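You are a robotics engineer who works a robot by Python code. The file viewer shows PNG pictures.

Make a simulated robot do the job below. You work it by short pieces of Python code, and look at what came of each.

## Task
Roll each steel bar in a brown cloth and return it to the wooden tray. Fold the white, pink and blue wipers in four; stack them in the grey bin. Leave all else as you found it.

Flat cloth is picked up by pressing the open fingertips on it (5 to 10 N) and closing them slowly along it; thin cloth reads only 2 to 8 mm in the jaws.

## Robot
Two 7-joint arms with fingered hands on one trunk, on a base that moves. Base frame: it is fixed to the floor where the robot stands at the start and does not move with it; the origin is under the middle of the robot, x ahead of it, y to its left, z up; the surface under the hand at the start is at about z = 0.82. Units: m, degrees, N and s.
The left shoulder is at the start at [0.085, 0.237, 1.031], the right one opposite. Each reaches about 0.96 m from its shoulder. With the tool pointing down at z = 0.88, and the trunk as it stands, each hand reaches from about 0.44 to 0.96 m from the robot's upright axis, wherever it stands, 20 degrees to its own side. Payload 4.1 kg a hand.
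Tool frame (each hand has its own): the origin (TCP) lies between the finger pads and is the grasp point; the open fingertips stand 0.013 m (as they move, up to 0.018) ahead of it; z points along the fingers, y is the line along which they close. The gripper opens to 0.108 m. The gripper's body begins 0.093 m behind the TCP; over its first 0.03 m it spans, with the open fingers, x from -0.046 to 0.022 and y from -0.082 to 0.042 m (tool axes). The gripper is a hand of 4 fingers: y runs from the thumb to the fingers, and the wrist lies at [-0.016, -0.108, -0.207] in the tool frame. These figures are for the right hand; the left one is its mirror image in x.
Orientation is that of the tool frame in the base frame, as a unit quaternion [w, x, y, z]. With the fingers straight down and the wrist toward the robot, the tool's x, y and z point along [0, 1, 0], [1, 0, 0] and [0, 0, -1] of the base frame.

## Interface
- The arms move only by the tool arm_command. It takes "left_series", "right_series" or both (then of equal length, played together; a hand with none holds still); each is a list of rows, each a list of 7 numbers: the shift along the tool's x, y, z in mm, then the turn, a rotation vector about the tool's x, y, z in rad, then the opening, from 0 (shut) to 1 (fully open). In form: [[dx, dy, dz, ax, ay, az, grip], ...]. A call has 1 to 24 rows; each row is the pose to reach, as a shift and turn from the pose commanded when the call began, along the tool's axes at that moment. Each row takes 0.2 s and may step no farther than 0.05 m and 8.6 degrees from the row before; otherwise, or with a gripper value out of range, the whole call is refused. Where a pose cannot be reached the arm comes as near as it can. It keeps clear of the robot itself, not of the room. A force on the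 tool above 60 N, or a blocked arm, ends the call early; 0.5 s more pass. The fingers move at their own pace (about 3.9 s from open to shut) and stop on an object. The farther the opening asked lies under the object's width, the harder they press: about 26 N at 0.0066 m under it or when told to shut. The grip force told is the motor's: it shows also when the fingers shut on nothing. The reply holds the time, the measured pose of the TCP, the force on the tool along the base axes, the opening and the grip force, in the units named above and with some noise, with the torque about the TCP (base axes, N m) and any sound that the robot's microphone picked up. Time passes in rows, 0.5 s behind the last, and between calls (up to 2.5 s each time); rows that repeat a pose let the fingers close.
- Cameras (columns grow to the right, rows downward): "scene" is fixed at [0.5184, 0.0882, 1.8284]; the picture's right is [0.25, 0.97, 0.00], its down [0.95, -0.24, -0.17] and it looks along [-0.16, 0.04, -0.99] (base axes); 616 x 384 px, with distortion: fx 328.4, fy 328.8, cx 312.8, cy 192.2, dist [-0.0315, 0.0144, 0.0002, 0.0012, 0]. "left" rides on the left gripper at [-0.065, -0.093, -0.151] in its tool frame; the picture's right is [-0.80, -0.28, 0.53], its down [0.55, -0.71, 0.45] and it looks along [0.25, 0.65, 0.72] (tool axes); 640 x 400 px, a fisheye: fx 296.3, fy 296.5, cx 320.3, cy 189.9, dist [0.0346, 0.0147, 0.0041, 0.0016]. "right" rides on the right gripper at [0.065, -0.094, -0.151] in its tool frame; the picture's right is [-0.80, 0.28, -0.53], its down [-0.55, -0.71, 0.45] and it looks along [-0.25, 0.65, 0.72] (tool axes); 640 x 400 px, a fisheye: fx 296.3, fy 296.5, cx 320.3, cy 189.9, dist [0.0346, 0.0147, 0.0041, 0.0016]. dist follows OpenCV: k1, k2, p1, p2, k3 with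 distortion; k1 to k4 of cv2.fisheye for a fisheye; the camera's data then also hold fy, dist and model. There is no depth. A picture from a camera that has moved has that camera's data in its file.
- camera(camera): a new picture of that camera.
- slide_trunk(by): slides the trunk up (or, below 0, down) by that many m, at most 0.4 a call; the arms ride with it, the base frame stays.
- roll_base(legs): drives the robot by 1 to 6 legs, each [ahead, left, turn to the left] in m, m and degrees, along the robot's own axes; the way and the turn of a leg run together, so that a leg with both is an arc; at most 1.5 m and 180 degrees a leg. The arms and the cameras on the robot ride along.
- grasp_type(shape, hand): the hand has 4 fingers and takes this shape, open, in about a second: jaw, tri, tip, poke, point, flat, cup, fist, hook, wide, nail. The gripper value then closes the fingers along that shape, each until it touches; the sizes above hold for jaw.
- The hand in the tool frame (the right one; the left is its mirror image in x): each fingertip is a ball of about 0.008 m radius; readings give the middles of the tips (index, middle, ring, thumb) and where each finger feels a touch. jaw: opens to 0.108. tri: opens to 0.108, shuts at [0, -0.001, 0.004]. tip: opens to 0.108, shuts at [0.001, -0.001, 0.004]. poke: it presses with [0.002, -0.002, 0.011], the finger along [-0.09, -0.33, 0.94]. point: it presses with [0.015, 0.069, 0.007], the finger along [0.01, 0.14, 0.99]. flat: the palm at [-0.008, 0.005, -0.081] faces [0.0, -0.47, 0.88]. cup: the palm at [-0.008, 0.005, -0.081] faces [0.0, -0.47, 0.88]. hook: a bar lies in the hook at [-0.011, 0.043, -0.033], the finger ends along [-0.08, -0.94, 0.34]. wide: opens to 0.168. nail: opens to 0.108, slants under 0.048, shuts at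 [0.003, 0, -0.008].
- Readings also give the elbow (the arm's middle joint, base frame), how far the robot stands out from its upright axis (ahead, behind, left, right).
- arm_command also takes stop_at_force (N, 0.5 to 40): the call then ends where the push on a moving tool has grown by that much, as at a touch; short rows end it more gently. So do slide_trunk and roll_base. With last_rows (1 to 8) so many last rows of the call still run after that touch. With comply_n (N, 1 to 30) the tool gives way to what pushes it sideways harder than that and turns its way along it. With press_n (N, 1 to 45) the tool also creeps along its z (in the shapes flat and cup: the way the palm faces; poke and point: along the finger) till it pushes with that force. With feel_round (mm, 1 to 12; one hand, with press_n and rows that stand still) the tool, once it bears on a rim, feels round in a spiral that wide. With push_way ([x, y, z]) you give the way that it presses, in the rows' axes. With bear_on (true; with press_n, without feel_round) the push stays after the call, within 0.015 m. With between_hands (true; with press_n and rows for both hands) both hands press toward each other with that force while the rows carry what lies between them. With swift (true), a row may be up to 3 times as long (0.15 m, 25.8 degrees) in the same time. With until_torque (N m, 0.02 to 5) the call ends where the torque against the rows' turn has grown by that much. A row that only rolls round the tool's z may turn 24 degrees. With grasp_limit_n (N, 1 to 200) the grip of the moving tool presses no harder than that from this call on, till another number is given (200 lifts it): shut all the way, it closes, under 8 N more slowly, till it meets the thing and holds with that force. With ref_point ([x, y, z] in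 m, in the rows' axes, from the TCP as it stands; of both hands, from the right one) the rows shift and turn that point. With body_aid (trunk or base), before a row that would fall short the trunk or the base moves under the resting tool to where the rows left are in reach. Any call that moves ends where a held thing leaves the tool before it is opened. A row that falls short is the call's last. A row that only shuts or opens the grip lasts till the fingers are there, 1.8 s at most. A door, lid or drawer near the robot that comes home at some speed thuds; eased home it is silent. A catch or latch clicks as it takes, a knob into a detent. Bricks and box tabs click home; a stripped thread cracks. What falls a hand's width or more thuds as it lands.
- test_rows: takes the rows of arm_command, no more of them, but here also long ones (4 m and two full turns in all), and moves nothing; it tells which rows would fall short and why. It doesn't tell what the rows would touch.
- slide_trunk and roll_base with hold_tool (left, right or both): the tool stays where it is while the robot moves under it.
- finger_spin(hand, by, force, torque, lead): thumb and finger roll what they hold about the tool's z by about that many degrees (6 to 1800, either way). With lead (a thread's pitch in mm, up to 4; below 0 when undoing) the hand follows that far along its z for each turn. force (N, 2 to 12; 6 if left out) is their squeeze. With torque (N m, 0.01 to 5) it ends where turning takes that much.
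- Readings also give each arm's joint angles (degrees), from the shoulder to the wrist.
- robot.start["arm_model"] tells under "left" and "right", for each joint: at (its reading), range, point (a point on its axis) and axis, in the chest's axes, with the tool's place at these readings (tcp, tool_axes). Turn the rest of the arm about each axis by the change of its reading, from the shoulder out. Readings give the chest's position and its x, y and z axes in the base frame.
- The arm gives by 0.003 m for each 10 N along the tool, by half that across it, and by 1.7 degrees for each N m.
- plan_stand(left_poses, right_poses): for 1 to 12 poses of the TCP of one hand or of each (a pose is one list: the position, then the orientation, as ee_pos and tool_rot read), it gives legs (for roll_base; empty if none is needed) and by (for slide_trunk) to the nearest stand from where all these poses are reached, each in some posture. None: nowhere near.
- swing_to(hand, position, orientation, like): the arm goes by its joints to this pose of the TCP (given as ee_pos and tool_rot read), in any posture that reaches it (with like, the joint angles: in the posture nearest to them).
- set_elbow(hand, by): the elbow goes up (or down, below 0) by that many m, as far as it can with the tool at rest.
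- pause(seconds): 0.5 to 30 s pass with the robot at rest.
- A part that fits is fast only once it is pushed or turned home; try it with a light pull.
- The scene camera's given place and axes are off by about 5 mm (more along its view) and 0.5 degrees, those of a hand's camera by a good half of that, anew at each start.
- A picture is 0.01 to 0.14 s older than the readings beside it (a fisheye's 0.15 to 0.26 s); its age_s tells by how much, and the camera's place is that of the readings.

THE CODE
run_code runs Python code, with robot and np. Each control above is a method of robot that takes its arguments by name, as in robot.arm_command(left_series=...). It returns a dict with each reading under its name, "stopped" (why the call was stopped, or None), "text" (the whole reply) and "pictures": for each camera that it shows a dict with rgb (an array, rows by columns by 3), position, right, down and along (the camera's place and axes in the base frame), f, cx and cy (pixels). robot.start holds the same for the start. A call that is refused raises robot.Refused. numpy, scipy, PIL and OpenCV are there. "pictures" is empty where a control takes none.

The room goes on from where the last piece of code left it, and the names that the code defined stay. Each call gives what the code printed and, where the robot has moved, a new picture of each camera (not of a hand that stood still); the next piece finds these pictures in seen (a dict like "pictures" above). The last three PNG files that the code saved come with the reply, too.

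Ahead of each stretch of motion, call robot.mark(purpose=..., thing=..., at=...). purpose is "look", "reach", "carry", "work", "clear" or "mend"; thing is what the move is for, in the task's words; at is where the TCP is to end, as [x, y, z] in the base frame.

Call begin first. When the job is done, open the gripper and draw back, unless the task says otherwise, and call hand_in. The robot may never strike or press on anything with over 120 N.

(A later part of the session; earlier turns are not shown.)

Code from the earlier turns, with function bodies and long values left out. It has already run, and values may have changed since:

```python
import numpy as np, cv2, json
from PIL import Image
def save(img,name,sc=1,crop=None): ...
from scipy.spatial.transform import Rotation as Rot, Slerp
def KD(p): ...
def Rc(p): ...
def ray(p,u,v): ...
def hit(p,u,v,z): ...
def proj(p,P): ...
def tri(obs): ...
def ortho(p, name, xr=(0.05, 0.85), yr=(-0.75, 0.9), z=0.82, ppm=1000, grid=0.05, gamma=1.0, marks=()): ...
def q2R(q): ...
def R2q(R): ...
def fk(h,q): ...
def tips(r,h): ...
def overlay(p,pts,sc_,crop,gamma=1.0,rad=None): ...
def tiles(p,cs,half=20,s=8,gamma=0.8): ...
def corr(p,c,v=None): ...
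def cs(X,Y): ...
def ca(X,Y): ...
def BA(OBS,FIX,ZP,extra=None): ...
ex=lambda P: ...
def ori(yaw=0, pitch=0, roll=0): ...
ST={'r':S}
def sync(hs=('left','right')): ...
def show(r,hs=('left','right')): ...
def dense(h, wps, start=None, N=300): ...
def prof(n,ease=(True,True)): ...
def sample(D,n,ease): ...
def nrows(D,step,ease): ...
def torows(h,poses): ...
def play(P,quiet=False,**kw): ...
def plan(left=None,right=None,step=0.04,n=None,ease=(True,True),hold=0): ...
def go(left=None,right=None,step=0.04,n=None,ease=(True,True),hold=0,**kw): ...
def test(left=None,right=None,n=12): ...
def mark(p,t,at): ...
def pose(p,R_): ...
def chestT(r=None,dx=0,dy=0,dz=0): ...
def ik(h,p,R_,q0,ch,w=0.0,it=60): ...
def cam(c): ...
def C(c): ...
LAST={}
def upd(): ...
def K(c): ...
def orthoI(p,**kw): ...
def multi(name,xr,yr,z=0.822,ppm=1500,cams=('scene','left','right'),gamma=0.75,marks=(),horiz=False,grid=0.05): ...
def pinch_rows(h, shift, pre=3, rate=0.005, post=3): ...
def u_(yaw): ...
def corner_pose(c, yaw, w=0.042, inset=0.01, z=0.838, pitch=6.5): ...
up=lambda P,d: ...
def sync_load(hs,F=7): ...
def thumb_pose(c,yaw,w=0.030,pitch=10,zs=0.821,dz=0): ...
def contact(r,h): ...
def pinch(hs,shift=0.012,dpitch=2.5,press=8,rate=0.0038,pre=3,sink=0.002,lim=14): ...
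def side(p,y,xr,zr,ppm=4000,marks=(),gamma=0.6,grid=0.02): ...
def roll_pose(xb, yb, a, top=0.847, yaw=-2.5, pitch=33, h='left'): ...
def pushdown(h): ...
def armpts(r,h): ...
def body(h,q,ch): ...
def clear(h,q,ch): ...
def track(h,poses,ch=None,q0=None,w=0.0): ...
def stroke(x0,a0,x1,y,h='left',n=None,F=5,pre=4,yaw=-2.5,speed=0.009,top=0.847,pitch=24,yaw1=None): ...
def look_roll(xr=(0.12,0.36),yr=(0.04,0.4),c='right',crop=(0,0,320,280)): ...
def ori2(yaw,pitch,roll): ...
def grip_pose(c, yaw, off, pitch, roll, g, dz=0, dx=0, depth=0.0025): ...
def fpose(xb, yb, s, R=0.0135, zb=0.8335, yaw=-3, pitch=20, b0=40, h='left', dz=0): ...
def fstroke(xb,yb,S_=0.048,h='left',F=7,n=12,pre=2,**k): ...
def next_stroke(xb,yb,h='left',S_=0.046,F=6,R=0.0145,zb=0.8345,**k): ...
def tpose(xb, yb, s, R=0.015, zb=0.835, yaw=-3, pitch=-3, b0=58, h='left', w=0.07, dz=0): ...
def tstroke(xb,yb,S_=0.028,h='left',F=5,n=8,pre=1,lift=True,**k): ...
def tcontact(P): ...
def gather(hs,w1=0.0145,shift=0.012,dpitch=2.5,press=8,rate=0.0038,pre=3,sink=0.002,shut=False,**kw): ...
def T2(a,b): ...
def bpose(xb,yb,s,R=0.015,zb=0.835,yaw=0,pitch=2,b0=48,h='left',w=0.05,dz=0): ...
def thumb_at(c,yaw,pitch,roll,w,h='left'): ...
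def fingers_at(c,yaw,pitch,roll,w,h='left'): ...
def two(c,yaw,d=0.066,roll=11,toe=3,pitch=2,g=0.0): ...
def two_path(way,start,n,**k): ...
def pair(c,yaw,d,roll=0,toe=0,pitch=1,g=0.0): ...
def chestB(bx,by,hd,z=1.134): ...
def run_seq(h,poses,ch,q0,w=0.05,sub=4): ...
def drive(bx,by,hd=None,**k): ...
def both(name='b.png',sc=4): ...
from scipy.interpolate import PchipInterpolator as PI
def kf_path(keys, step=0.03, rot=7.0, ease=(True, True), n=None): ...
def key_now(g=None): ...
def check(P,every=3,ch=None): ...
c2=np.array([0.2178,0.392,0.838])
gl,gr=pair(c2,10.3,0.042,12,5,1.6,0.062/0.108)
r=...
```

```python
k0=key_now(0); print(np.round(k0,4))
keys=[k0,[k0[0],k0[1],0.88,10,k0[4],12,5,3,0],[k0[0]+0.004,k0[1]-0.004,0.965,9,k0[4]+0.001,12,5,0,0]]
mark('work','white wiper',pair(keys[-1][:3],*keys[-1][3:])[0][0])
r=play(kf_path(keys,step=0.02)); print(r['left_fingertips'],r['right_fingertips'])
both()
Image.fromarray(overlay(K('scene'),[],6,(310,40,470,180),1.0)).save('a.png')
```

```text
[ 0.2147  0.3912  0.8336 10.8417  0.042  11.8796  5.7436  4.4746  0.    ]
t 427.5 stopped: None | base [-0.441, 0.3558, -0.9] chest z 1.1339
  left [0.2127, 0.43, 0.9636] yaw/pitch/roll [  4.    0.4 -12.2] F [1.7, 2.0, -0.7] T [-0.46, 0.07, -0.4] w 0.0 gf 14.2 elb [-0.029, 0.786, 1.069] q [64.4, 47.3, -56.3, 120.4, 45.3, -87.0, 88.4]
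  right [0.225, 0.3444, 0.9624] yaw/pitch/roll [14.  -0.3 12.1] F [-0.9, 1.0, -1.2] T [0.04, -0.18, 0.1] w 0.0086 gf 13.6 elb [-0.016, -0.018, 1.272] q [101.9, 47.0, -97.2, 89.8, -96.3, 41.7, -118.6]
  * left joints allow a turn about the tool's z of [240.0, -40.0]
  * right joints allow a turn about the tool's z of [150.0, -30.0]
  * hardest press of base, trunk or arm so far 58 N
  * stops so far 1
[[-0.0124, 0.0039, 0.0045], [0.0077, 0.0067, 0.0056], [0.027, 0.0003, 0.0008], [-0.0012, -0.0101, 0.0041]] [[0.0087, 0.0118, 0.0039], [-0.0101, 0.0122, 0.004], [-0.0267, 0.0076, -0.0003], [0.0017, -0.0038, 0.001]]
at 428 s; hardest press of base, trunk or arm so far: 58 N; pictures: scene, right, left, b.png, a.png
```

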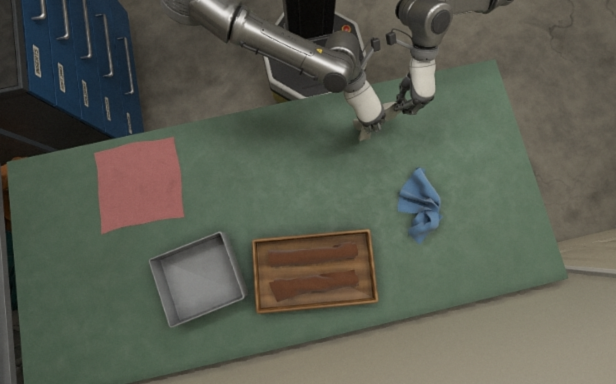

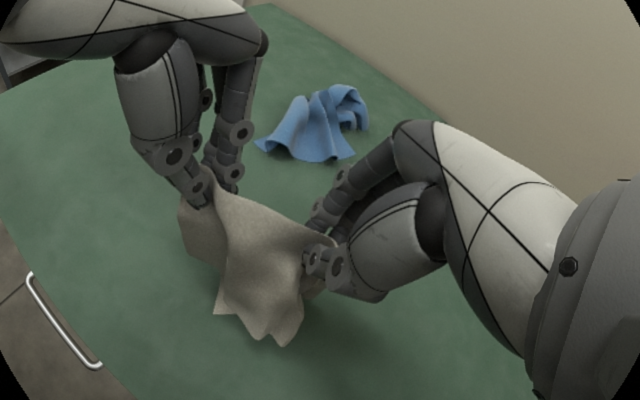

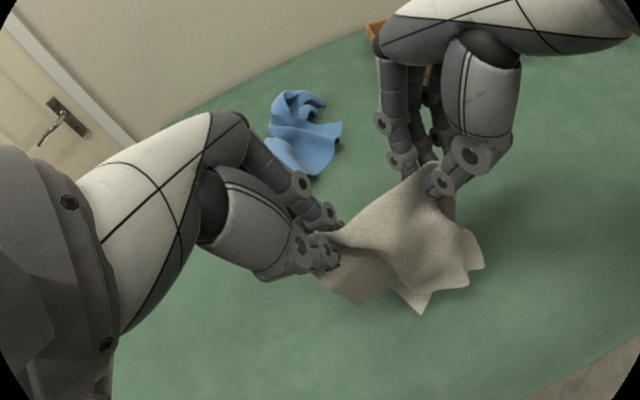

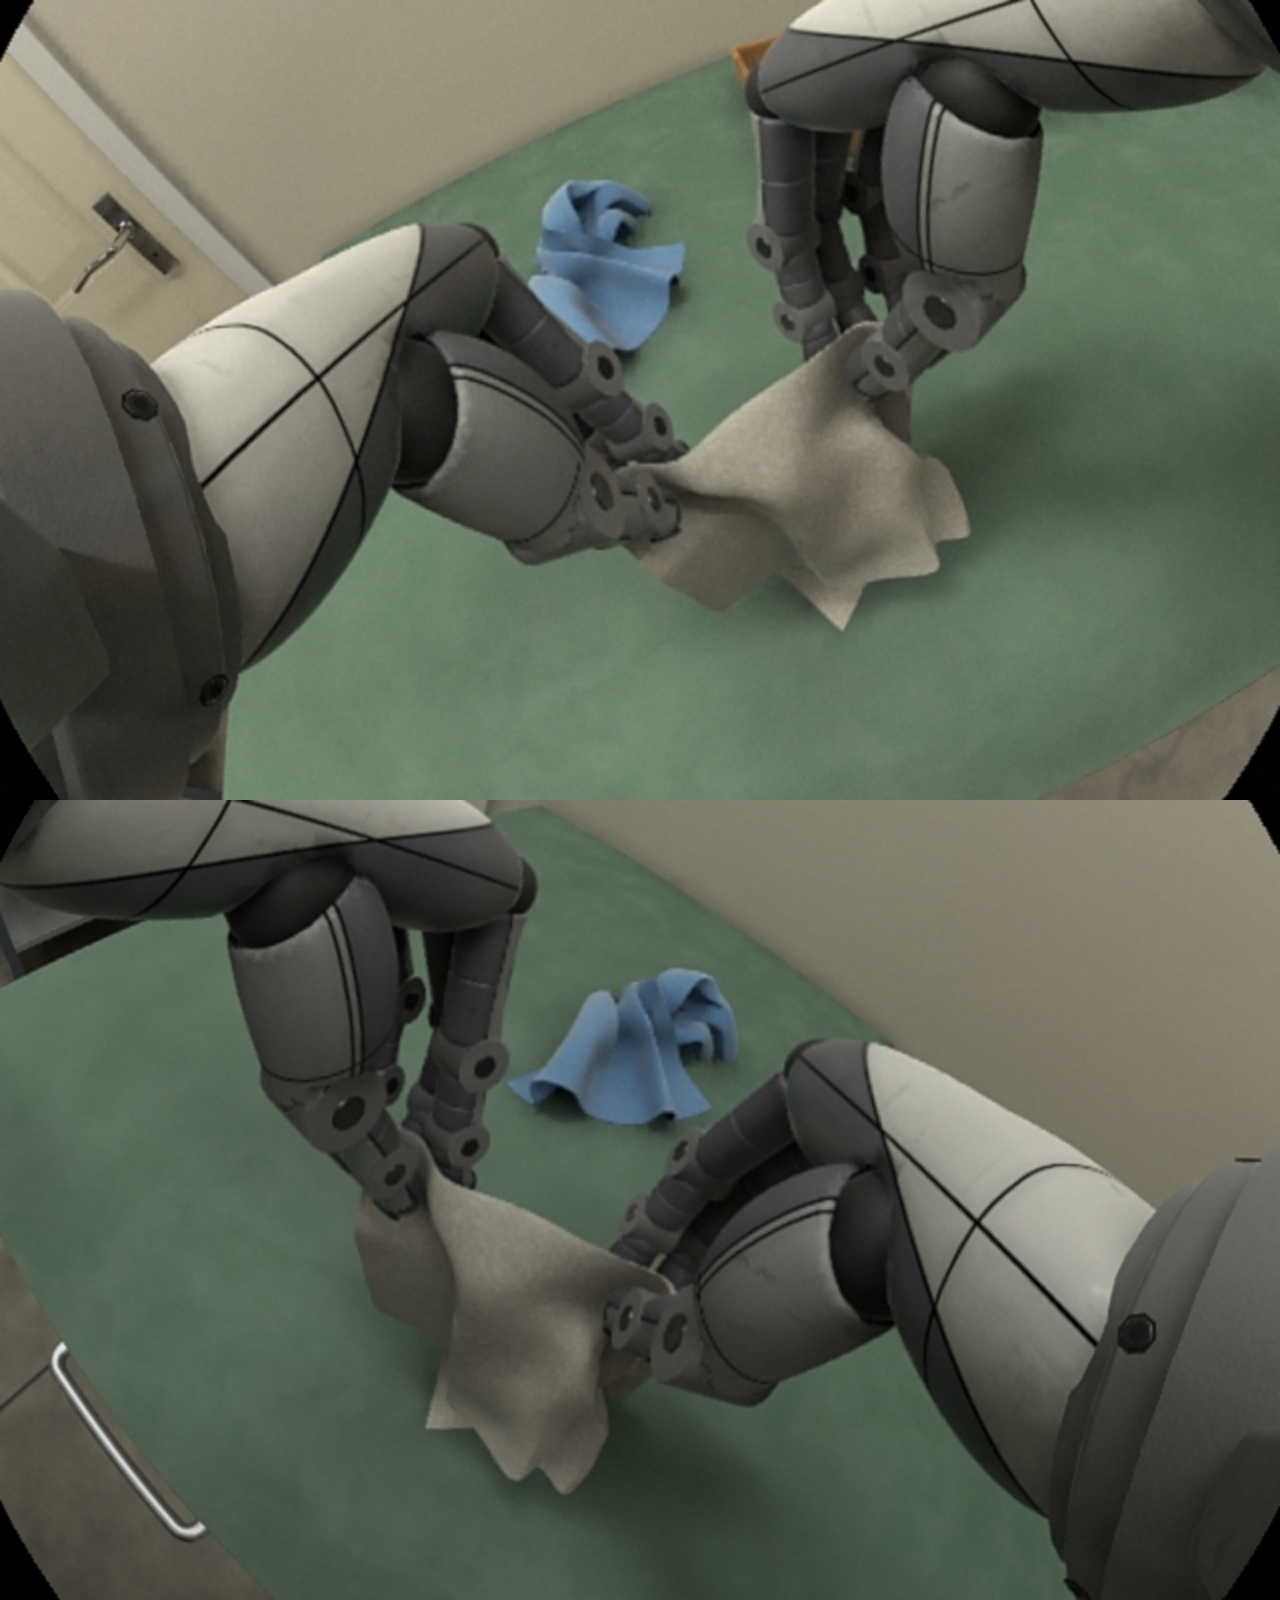

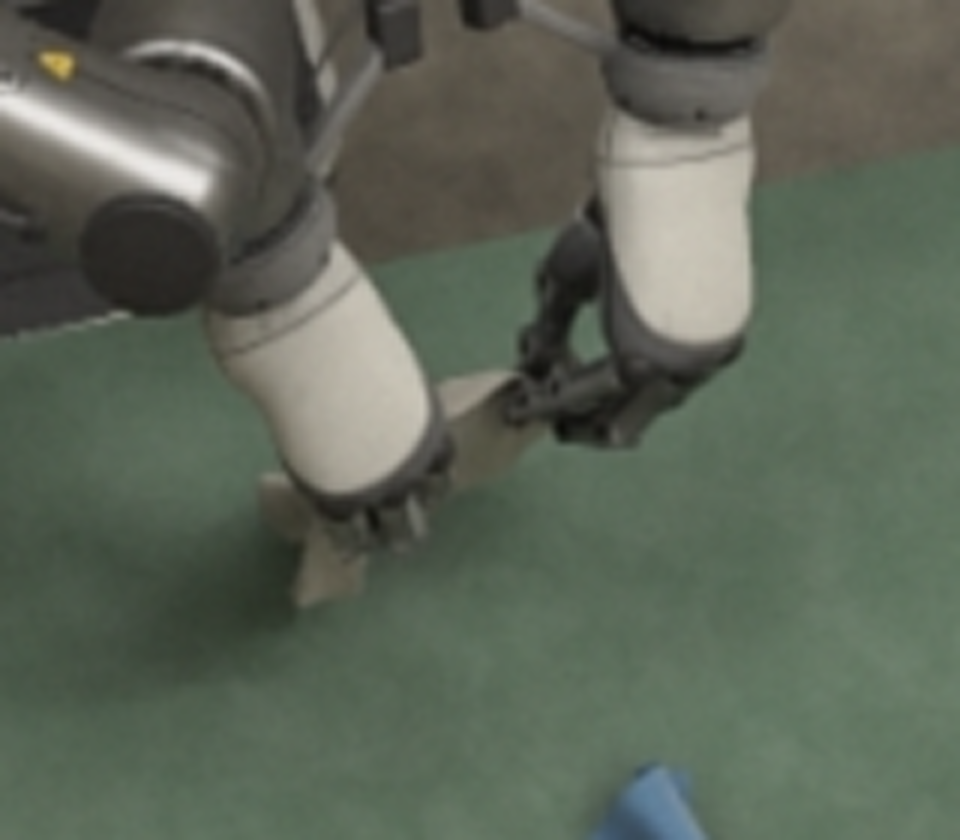

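```python
both()
import inspect
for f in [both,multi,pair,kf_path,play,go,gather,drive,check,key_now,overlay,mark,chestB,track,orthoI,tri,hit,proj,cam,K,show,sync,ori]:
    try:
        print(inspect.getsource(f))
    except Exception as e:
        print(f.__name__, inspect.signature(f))
from PIL import Image
Image.fromarray(LAST['scene']['rgb']).resize((1232,768),Image.LANCZOS).save('s.png')
```

```text
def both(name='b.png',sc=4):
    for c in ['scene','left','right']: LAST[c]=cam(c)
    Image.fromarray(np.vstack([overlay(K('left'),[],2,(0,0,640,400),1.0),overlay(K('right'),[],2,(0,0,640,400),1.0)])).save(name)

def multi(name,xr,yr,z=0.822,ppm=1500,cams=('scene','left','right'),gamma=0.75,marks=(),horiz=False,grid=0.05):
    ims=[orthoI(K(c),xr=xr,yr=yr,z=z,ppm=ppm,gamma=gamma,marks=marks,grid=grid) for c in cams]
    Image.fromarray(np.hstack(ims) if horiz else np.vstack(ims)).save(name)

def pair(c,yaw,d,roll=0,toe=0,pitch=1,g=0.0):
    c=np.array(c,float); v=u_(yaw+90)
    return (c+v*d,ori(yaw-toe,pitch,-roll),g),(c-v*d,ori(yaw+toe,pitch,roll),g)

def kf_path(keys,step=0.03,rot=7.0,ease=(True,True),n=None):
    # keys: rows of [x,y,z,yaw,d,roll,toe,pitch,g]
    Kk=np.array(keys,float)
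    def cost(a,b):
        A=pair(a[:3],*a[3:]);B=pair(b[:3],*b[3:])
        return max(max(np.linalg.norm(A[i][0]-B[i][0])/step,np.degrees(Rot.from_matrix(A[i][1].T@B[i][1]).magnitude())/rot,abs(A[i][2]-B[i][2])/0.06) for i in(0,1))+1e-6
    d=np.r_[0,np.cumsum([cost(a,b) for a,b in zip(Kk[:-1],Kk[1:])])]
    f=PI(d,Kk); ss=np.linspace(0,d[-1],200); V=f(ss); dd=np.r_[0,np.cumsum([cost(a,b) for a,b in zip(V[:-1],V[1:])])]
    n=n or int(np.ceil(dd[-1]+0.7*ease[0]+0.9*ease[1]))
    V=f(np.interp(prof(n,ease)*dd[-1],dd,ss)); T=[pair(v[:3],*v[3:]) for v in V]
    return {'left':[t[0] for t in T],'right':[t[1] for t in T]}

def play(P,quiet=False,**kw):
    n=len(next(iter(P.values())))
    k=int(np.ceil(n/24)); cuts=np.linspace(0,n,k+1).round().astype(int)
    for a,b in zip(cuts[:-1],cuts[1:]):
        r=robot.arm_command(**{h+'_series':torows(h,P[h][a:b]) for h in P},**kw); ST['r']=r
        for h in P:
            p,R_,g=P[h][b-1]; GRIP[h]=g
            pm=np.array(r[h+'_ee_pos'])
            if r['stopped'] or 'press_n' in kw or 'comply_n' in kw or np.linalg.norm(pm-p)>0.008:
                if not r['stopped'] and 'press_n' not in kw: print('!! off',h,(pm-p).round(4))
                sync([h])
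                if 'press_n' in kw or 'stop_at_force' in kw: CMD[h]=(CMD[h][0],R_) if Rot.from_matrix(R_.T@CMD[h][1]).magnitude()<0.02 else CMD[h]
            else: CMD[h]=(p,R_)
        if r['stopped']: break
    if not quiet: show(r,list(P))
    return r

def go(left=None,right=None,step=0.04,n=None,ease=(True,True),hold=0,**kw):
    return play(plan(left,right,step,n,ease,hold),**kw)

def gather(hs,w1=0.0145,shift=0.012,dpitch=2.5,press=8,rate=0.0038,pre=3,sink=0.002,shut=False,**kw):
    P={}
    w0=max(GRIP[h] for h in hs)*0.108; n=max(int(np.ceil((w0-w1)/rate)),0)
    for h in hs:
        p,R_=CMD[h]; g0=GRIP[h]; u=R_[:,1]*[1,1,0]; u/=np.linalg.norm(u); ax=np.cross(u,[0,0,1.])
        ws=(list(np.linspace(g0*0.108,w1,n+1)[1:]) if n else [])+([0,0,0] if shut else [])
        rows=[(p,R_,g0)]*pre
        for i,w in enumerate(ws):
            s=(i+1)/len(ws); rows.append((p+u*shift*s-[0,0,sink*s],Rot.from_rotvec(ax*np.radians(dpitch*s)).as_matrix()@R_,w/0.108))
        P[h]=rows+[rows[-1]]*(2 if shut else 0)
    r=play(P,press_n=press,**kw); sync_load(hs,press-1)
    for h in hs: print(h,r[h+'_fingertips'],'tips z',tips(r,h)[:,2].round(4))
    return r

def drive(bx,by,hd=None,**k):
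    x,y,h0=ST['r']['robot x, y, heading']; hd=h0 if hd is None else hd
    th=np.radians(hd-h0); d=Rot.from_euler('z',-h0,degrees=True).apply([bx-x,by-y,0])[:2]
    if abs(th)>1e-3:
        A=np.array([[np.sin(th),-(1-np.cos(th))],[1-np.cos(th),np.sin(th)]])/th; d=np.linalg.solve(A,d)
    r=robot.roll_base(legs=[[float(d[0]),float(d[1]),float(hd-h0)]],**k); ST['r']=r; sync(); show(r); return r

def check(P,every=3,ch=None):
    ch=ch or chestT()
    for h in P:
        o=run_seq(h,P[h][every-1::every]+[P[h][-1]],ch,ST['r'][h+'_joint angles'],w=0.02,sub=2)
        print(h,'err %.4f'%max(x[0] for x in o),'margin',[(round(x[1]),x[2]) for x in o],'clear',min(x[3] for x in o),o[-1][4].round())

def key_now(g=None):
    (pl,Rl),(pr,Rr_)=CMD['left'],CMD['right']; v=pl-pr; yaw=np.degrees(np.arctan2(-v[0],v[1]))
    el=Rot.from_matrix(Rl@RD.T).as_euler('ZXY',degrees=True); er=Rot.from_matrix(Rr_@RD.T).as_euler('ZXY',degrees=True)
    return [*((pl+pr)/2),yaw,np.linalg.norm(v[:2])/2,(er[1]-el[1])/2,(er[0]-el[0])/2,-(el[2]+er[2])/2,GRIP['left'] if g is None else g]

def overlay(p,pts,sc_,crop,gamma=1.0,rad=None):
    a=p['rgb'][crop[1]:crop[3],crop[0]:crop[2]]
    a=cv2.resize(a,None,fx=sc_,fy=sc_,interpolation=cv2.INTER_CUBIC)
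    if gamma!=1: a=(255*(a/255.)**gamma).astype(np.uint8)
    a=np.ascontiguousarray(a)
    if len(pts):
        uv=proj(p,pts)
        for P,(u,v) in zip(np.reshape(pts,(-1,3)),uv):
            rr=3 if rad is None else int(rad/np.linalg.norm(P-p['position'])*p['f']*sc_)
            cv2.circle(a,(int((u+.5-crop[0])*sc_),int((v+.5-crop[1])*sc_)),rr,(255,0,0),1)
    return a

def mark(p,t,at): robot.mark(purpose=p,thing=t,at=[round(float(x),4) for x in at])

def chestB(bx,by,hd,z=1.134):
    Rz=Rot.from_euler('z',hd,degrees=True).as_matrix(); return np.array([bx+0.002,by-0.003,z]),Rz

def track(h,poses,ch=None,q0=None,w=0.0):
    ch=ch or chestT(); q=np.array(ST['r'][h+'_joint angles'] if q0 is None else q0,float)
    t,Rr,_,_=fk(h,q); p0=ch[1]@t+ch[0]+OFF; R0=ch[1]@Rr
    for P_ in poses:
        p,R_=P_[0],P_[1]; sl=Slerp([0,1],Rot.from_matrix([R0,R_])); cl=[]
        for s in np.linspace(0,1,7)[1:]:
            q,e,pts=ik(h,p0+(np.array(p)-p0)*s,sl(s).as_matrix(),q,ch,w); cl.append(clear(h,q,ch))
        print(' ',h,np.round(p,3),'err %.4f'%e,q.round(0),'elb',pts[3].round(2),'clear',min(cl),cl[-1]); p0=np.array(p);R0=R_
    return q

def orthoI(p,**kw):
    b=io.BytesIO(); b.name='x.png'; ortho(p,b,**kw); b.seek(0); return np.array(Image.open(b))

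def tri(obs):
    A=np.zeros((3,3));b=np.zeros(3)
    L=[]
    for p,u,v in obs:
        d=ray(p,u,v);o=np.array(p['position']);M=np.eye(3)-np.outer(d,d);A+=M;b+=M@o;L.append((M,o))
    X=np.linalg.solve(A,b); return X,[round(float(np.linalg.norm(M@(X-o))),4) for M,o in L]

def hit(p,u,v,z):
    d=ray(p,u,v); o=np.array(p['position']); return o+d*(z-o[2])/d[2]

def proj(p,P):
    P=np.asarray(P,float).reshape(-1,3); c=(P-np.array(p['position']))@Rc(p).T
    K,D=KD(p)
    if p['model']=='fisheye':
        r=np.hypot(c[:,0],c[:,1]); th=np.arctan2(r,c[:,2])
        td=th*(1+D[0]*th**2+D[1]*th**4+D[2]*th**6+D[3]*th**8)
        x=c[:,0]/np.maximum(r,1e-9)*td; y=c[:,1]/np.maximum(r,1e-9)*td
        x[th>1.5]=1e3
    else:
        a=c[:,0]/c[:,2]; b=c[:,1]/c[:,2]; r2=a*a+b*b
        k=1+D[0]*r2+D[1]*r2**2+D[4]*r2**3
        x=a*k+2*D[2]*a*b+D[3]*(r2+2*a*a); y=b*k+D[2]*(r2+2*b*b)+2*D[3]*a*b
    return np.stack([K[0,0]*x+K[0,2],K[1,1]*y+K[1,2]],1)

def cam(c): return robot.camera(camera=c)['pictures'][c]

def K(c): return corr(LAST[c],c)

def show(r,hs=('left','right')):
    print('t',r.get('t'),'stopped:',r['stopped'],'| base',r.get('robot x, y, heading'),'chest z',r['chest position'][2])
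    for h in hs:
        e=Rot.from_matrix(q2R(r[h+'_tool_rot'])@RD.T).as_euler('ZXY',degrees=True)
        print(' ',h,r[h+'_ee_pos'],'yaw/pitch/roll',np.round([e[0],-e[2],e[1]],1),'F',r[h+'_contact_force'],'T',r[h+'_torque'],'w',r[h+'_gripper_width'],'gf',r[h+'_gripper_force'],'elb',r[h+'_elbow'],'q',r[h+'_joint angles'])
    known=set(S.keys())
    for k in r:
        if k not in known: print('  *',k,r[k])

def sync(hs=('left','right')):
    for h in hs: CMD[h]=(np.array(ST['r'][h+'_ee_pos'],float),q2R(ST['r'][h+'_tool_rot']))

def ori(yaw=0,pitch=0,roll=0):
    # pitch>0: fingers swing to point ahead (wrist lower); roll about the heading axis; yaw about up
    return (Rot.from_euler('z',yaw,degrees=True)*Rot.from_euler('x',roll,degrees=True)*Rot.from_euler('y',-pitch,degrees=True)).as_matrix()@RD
at 428 s; hardest press of base, trunk or arm so far: 58 N; pictures: b.png, s.png
```

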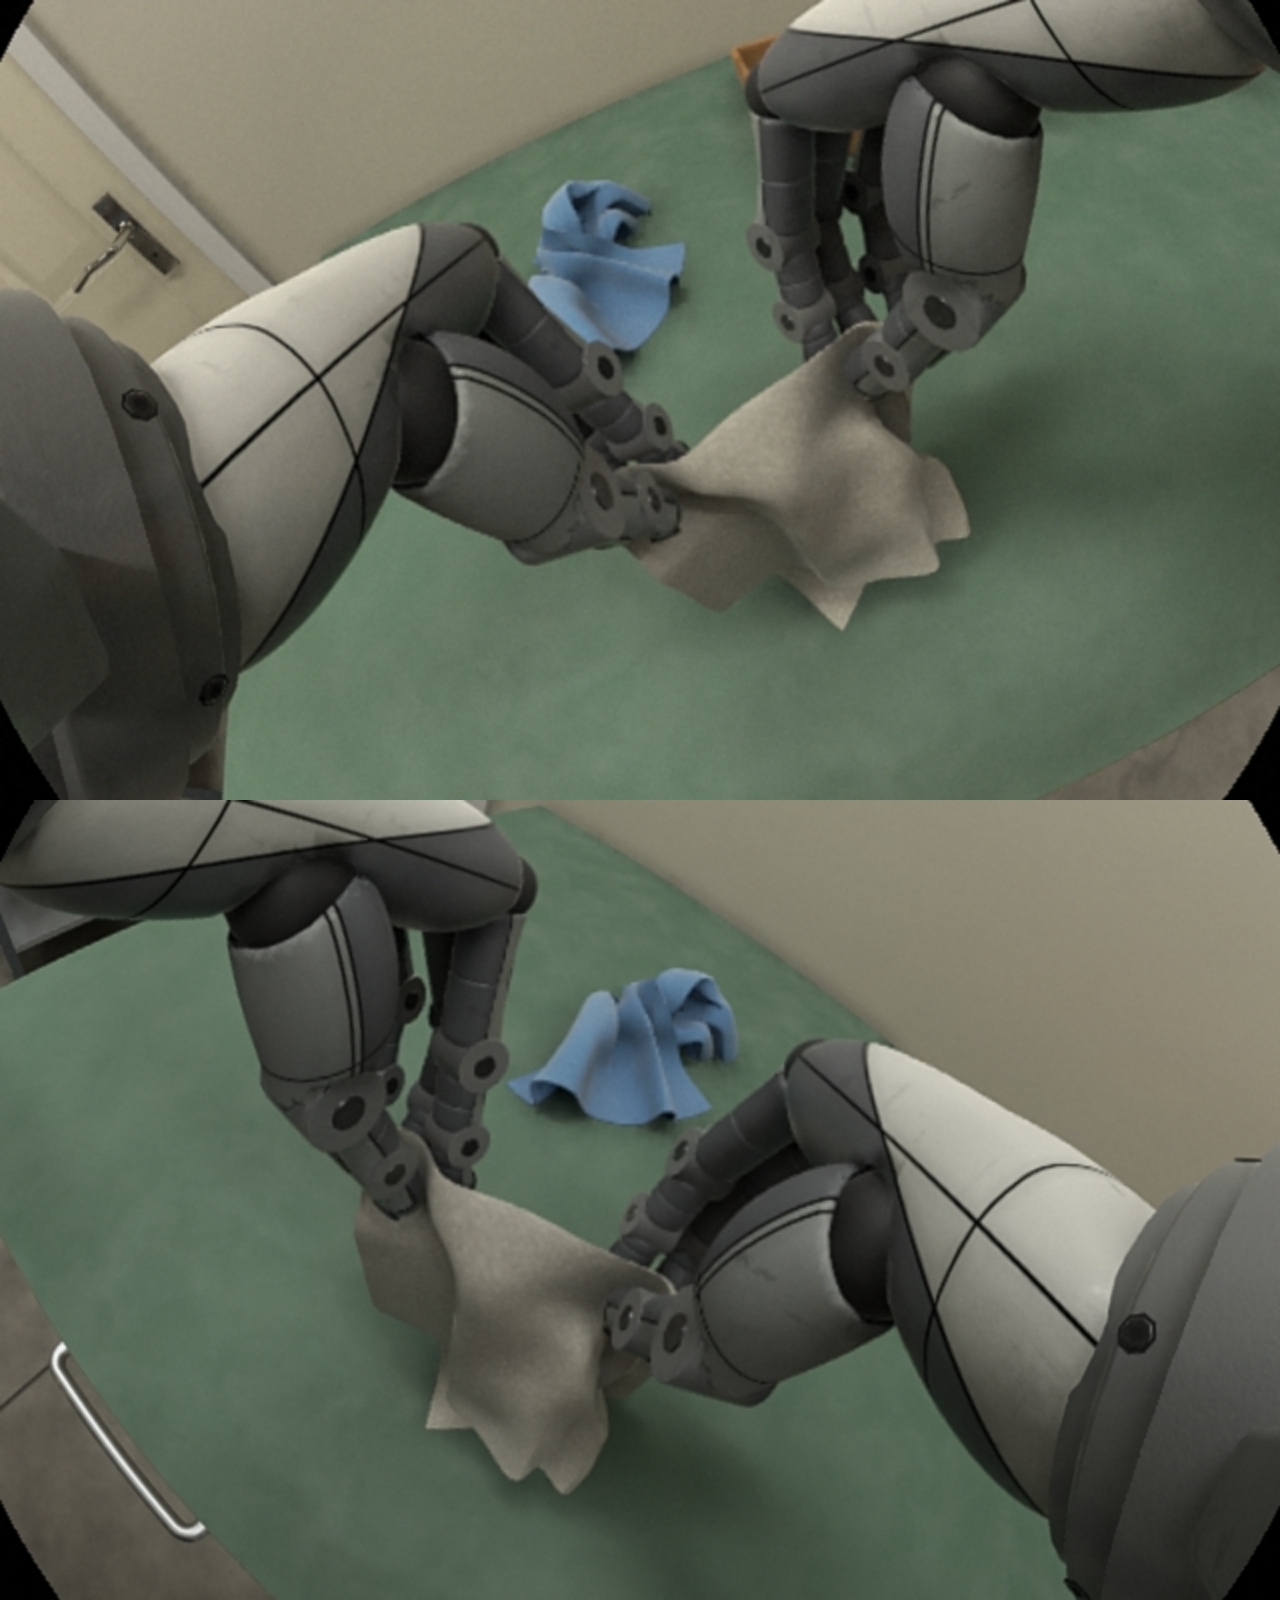

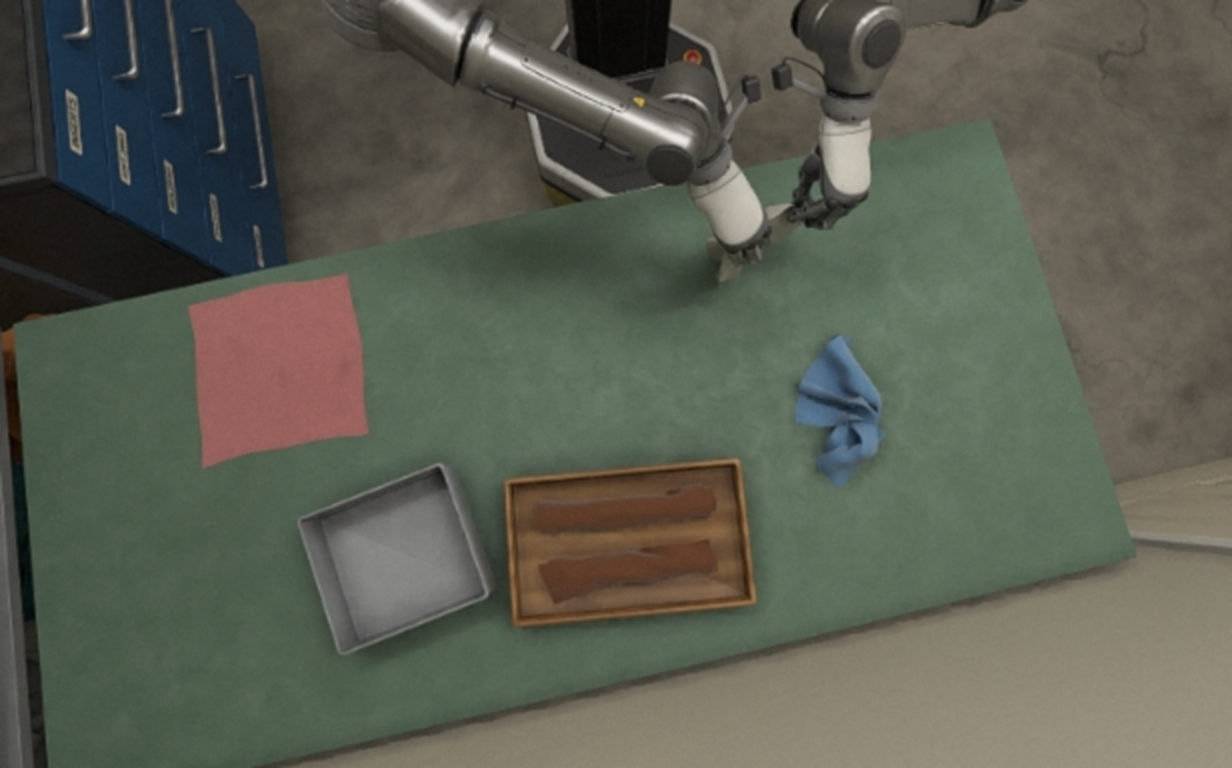

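```python
a=overlay(K('left'),[],5,(290,140,510,330),0.7)
b=overlay(K('right'),[],5,(150,150,370,360),0.7)
Image.fromarray(a).save('a.png');Image.fromarray(b).save('b.png')
Image.fromarray(overlay(K('scene'),[],8,(335,60,445,155),0.7)).save('c.png')
r=ST['r']; show(r); print(r['left_fingertips'],r['right_fingertips'])
print(r['text'])
```

```text
t 427.5 stopped: None | base [-0.441, 0.3558, -0.9] chest z 1.1339
  left [0.2127, 0.43, 0.9636] yaw/pitch/roll [  4.    0.4 -12.2] F [1.7, 2.0, -0.7] T [-0.46, 0.07, -0.4] w 0.0 gf 14.2 elb [-0.029, 0.786, 1.069] q [64.4, 47.3, -56.3, 120.4, 45.3, -87.0, 88.4]
  right [0.225, 0.3444, 0.9624] yaw/pitch/roll [14.  -0.3 12.1] F [-0.9, 1.0, -1.2] T [0.04, -0.18, 0.1] w 0.0086 gf 13.6 elb [-0.016, -0.018, 1.272] q [101.9, 47.0, -97.2, 89.8, -96.3, 41.7, -118.6]
  * left joints allow a turn about the tool's z of [240.0, -40.0]
  * right joints allow a turn about the tool's z of [150.0, -30.0]
  * hardest press of base, trunk or arm so far 58 N
  * stops so far 1
[[-0.0124, 0.0039, 0.0045], [0.0077, 0.0067, 0.0056], [0.027, 0.0003, 0.0008], [-0.0012, -0.0101, 0.0041]] [[0.0087, 0.0118, 0.0039], [-0.0101, 0.0122, 0.004], [-0.0267, 0.0076, -0.0003], [0.0017, -0.0038, 0.001]]
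t: 427.5
left_ee_pos: [0.2127, 0.43, 0.9636]
left_tool_rot: [0.08, 0.678, 0.728, -0.07]
left_contact_force: [1.7, 2.0, -0.7]
left_torque: [-0.46, 0.07, -0.4]
left_gripper_width: 0.0
left_gripper_force: 14.2
left_shape: jaw
left_fingertips: [[-0.0124, 0.0039, 0.0045], [0.0077, 0.0067, 0.0056], [0.027, 0.0003, 0.0008], [-0.0012, -0.0101, 0.0041]]
left_joint angles: [64.4, 47.3, -56.3, 120.4, 45.3, -87.0, 88.4]
left_elbow: [-0.029, 0.786, 1.069]
right_ee_pos: [0.225, 0.3444, 0.9624]
right_tool_rot: [-0.085, 0.612, 0.784, 0.063]
right_contact_force: [-0.9, 1.0, -1.2]
right_torque: [0.04, -0.18, 0.1]
right_gripper_width: 0.0086
right_gripper_force: 13.6
right_shape: jaw
right_fingertips: [[0.0087, 0.0118, 0.0039], [-0.0101, 0.0122, 0.004], [-0.0267, 0.0076, -0.0003], [0.0017, -0.0038, 0.001]]
right_joint angles: [101.9, 47.0, -97.2, 89.8, -96.3, 41.7, -118.6]
right_elbow: [-0.016, -0.018, 1.272]
left joints allow a turn about the tool's z of: [240.0, -40.0]
right joints allow a turn about the tool's z of: [150.0, -30.0]
trunk travel left (down, up): [-0.641, 0.299]
robot x, y, heading: [-0.441, 0.3558, -0.9]
stands out: [0.73, 0.29, 0.51, 0.45]
chest position: [-0.4373, 0.3561, 1.1339]
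chest axes: [[0.9999, -0.0146, -0.0049], [0.0146, 0.9999, -0.0003], [0.0049, 0.0003, 1.0]]
hardest press of base, trunk or arm so far: 58 N
stops so far: 1
at 428 s; hardest press of base, trunk or arm so far: 58 N; pictures: a.png, b.png, c.png
```

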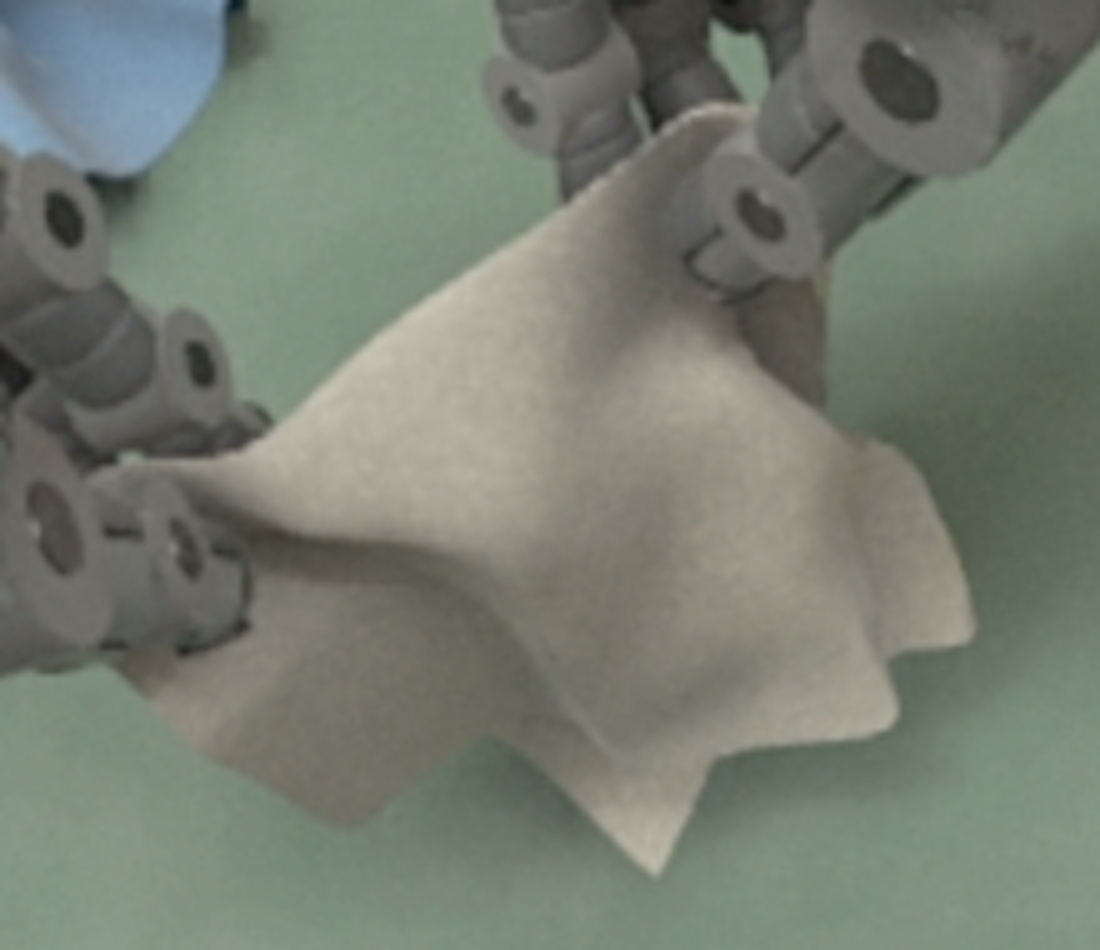

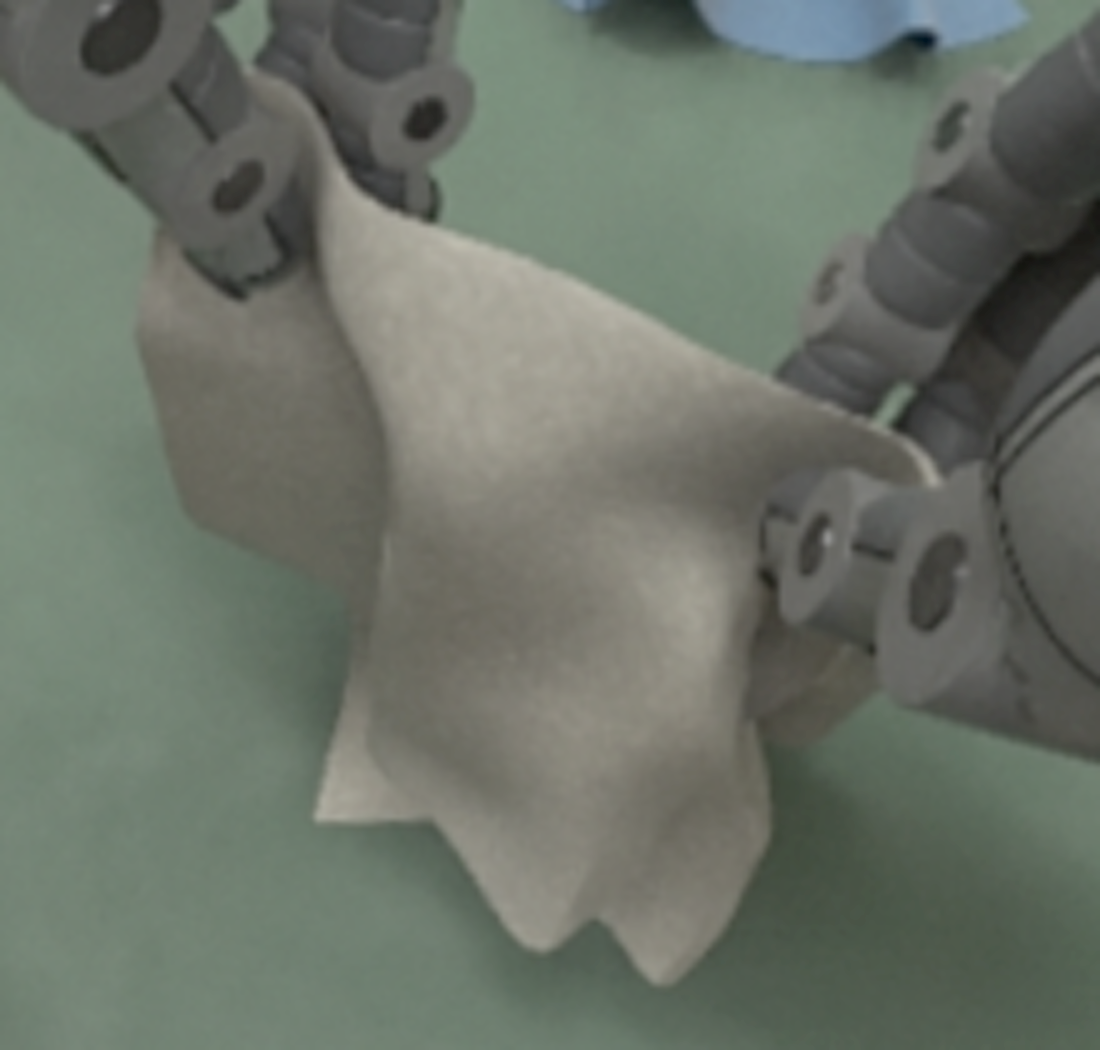

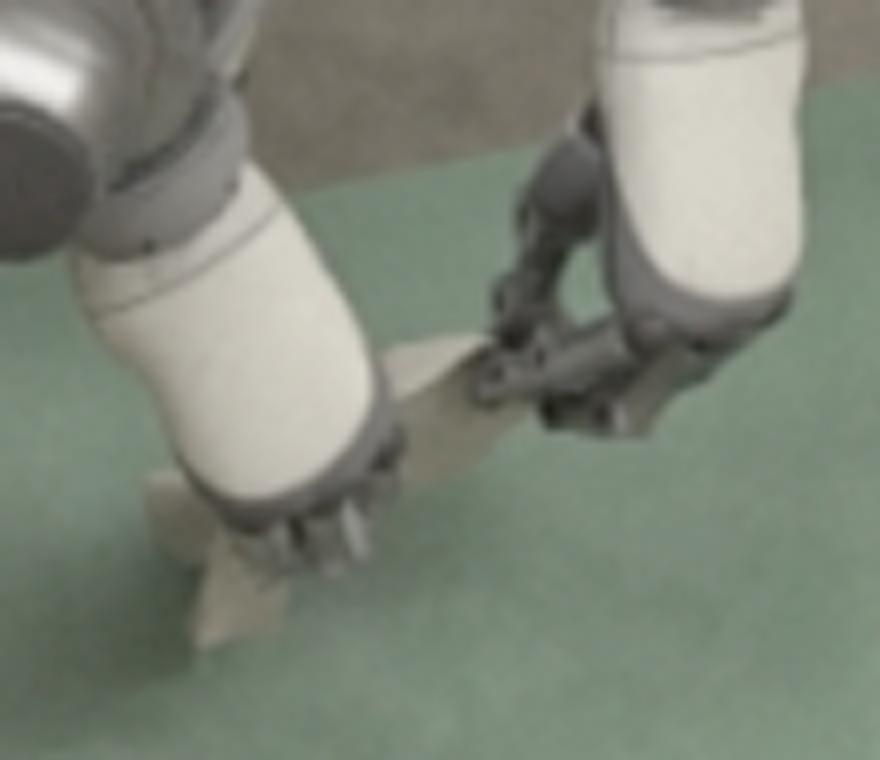

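```python
L,R_=K('left'),K('right')
def lp(x,y): return (L,290+x/5-.5,140+y/5-.5)
def rp(x,y): return (R_,150+x/5-.5,150+y/5-.5)
for n,a,b in [('A',(350,828),(190,520)),('B',(655,877),(315,820)),('C',(895,720),(540,950)),('D',(972,635),(660,985)),('notch',(715,760),(435,822)),('A2',(120,660),(140,330)),('fold',(620,760),(375,760)),('E',(900,450),(770,820)),('n2',(885,655),(595,915))]:
    X,e=tri([lp(*a),rp(*b)]); print(n,X.round(3),e)
print(tips(ST['r'],'left').round(3),tips(ST['r'],'right').round(3))
Sx=K('scene')
for n,(x,y) in [('c1',(150,480)),('c2',(195,648)),('c3',(285,615)),('c4',(500,430)),('c5',(470,335))]:
    print(n,[hit(Sx,335+x/8-.5,60+y/8-.5,z).round(3) for z in (0.84,0.87,0.93)])
```

```text
A [0.197 0.432 0.863] [0.0001, 0.0001]
B [0.178 0.383 0.818] [0.0004, 0.0004]
C [0.177 0.336 0.865] [0.0001, 0.0001]
D [0.186 0.315 0.859] [0.0002, 0.0002]
notch [0.19  0.364 0.835] [0.0005, 0.0005]
A2 [0.19  0.431 0.963] [0.0081, 0.0081]
fold [0.191 0.381 0.849] [0.003, 0.003]
E [0.211 0.32  0.895] [0.0001, 0.0001]
n2 [0.188 0.332 0.863] [0.0003, 0.0003]
[[0.218 0.417 0.962]
 [0.219 0.437 0.957]
 [0.211 0.456 0.957]
 [0.203 0.427 0.96 ]] [[0.234 0.356 0.96 ]
 [0.239 0.339 0.956]
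 [0.239 0.321 0.957]
 [0.221 0.345 0.962]]
c1 [array([0.181, 0.318, 0.84 ]), array([0.191, 0.311, 0.87 ]), array([0.212, 0.297, 0.93 ])]
c2 [array([0.252, 0.317, 0.84 ]), array([0.26, 0.31, 0.87]), array([0.276, 0.296, 0.93 ])]
c3 [array([0.247, 0.354, 0.84 ]), array([0.255, 0.346, 0.87 ]), array([0.272, 0.33 , 0.93 ])]
c4 [array([0.194, 0.459, 0.84 ]), array([0.204, 0.447, 0.87 ]), array([0.224, 0.425, 0.93 ])]
c5 [array([0.153, 0.458, 0.84 ]), array([0.164, 0.447, 0.87 ]), array([0.186, 0.425, 0.93 ])]
at 428 s; hardest press of base, trunk or arm so far: 58 N; pictures: none, as the robot has not moved
```

```python
def pairT(c,yaw,d,roll=0,toe=0,pitch=1,g=0.0,t=0.0,k=0.5):
    # t: tilt of hand line, right hand higher for t>0; hands follow by k*t
    c=np.array(c,float); v=u_(yaw+90)*np.cos(np.radians(t))-np.array([0,0,1.])*np.sin(np.radians(t))
    return (c+v*d,ori(yaw-toe,pitch,-roll-k*t),g),(c-v*d,ori(yaw+toe,pitch,roll-k*t),g)
def camgap(P):
    return min(np.linalg.norm((l[0]+l[1]@np.array([-0.065,-0.093,-0.151]))-(r[0]+r[1]@np.array([0.065,-0.094,-0.151]))) for l,r in zip(P['left'],P['right']))
def kfT(keys,step=0.03,rot=7.0,ease=(True,True),n=None,fn=None):
    fn=fn or (lambda v:pairT(v[:3],*v[3:]))
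    Kk=np.array(keys,float)
    def cost(a,b):
        A=fn(a);B=fn(b)
        return max(max(np.linalg.norm(A[i][0]-B[i][0])/step,np.degrees(Rot.from_matrix(A[i][1].T@B[i][1]).magnitude())/rot,abs(A[i][2]-B[i][2])/0.06) for i in(0,1))+1e-6
    d=np.r_[0,np.cumsum([cost(a,b) for a,b in zip(Kk[:-1],Kk[1:])])]
    f=PI(d,Kk); ss=np.linspace(0,d[-1],200); V=f(ss); dd=np.r_[0,np.cumsum([cost(a,b) for a,b in zip(V[:-1],V[1:])])]
    n=n or int(np.ceil(dd[-1]+0.7*ease[0]+0.9*ease[1]))
    V=f(np.interp(prof(n,ease)*dd[-1],dd,ss)); T=[fn(v) for v in V]
    return {'left':[t[0] for t in T],'right':[t[1] for t in T]}
k0=key_now(); print(np.round(k0,3))
P=kfT([k0+[0],[0.24,0.375,1.07,5,0.043,14,5,0,0,42]],step=0.02)
print(len(P['left']),camgap(P)); check(P); test(P['left'],P['right']) if False else None
```

```text
[ 0.219  0.387  0.965  9.     0.043 12.     5.    -0.     0.   ]
9 0.03887712213396864
left err 0.0000 margin [(24, 3), (25, 3), (26, 3), (27, 3)] clear 0.199 [ 64.  52. -48. 117.  56. -66.  89.]
right err 0.0000 margin [(34, 7), (43, 6), (44, 6), (44, 6)] clear 0.302 [ 115.   41.  -92.   79.  -93.   68. -128.]
at 428 s; hardest press of base, trunk or arm so far: 58 N; pictures: none, as the robot has not moved
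```

```python
mark('carry','white wiper',P['right'][-1][0])
r=play(P)
both()
```

```text
t 430.4 stopped: None | base [-0.441, 0.3558, -0.9] chest z 1.1342
  left [0.2369, 0.4079, 1.0407] yaw/pitch/roll [  0.3  -0.2 -35. ] F [0.8, 4.4, 2.8] T [-0.69, -0.04, -0.43] w 0.0 gf 14.0 elb [-0.042, 0.804, 1.064] q [61.1, 49.2, -43.5, 116.8, 55.2, -70.2, 86.7]
  right [0.2432, 0.3423, 1.0961] yaw/pitch/roll [ 9.9 -0.2 -6.6] F [-0.9, 1.6, -3.3] T [0.14, 0.04, 0.1] w 0.0088 gf 14.3 elb [-0.035, 0.047, 1.36] q [117.7, 41.2, -97.9, 79.5, -89.3, 63.6, -127.6]
  * left joints allow a turn about the tool's z of [220.0, -40.0]
  * right joints allow a turn about the tool's z of [100.0, -30.0]
  * hardest press of base, trunk or arm so far 58 N
  * stops so far 1
at 431 s; hardest press of base, trunk or arm so far: 58 N; pictures: scene, right, left, b.png
```

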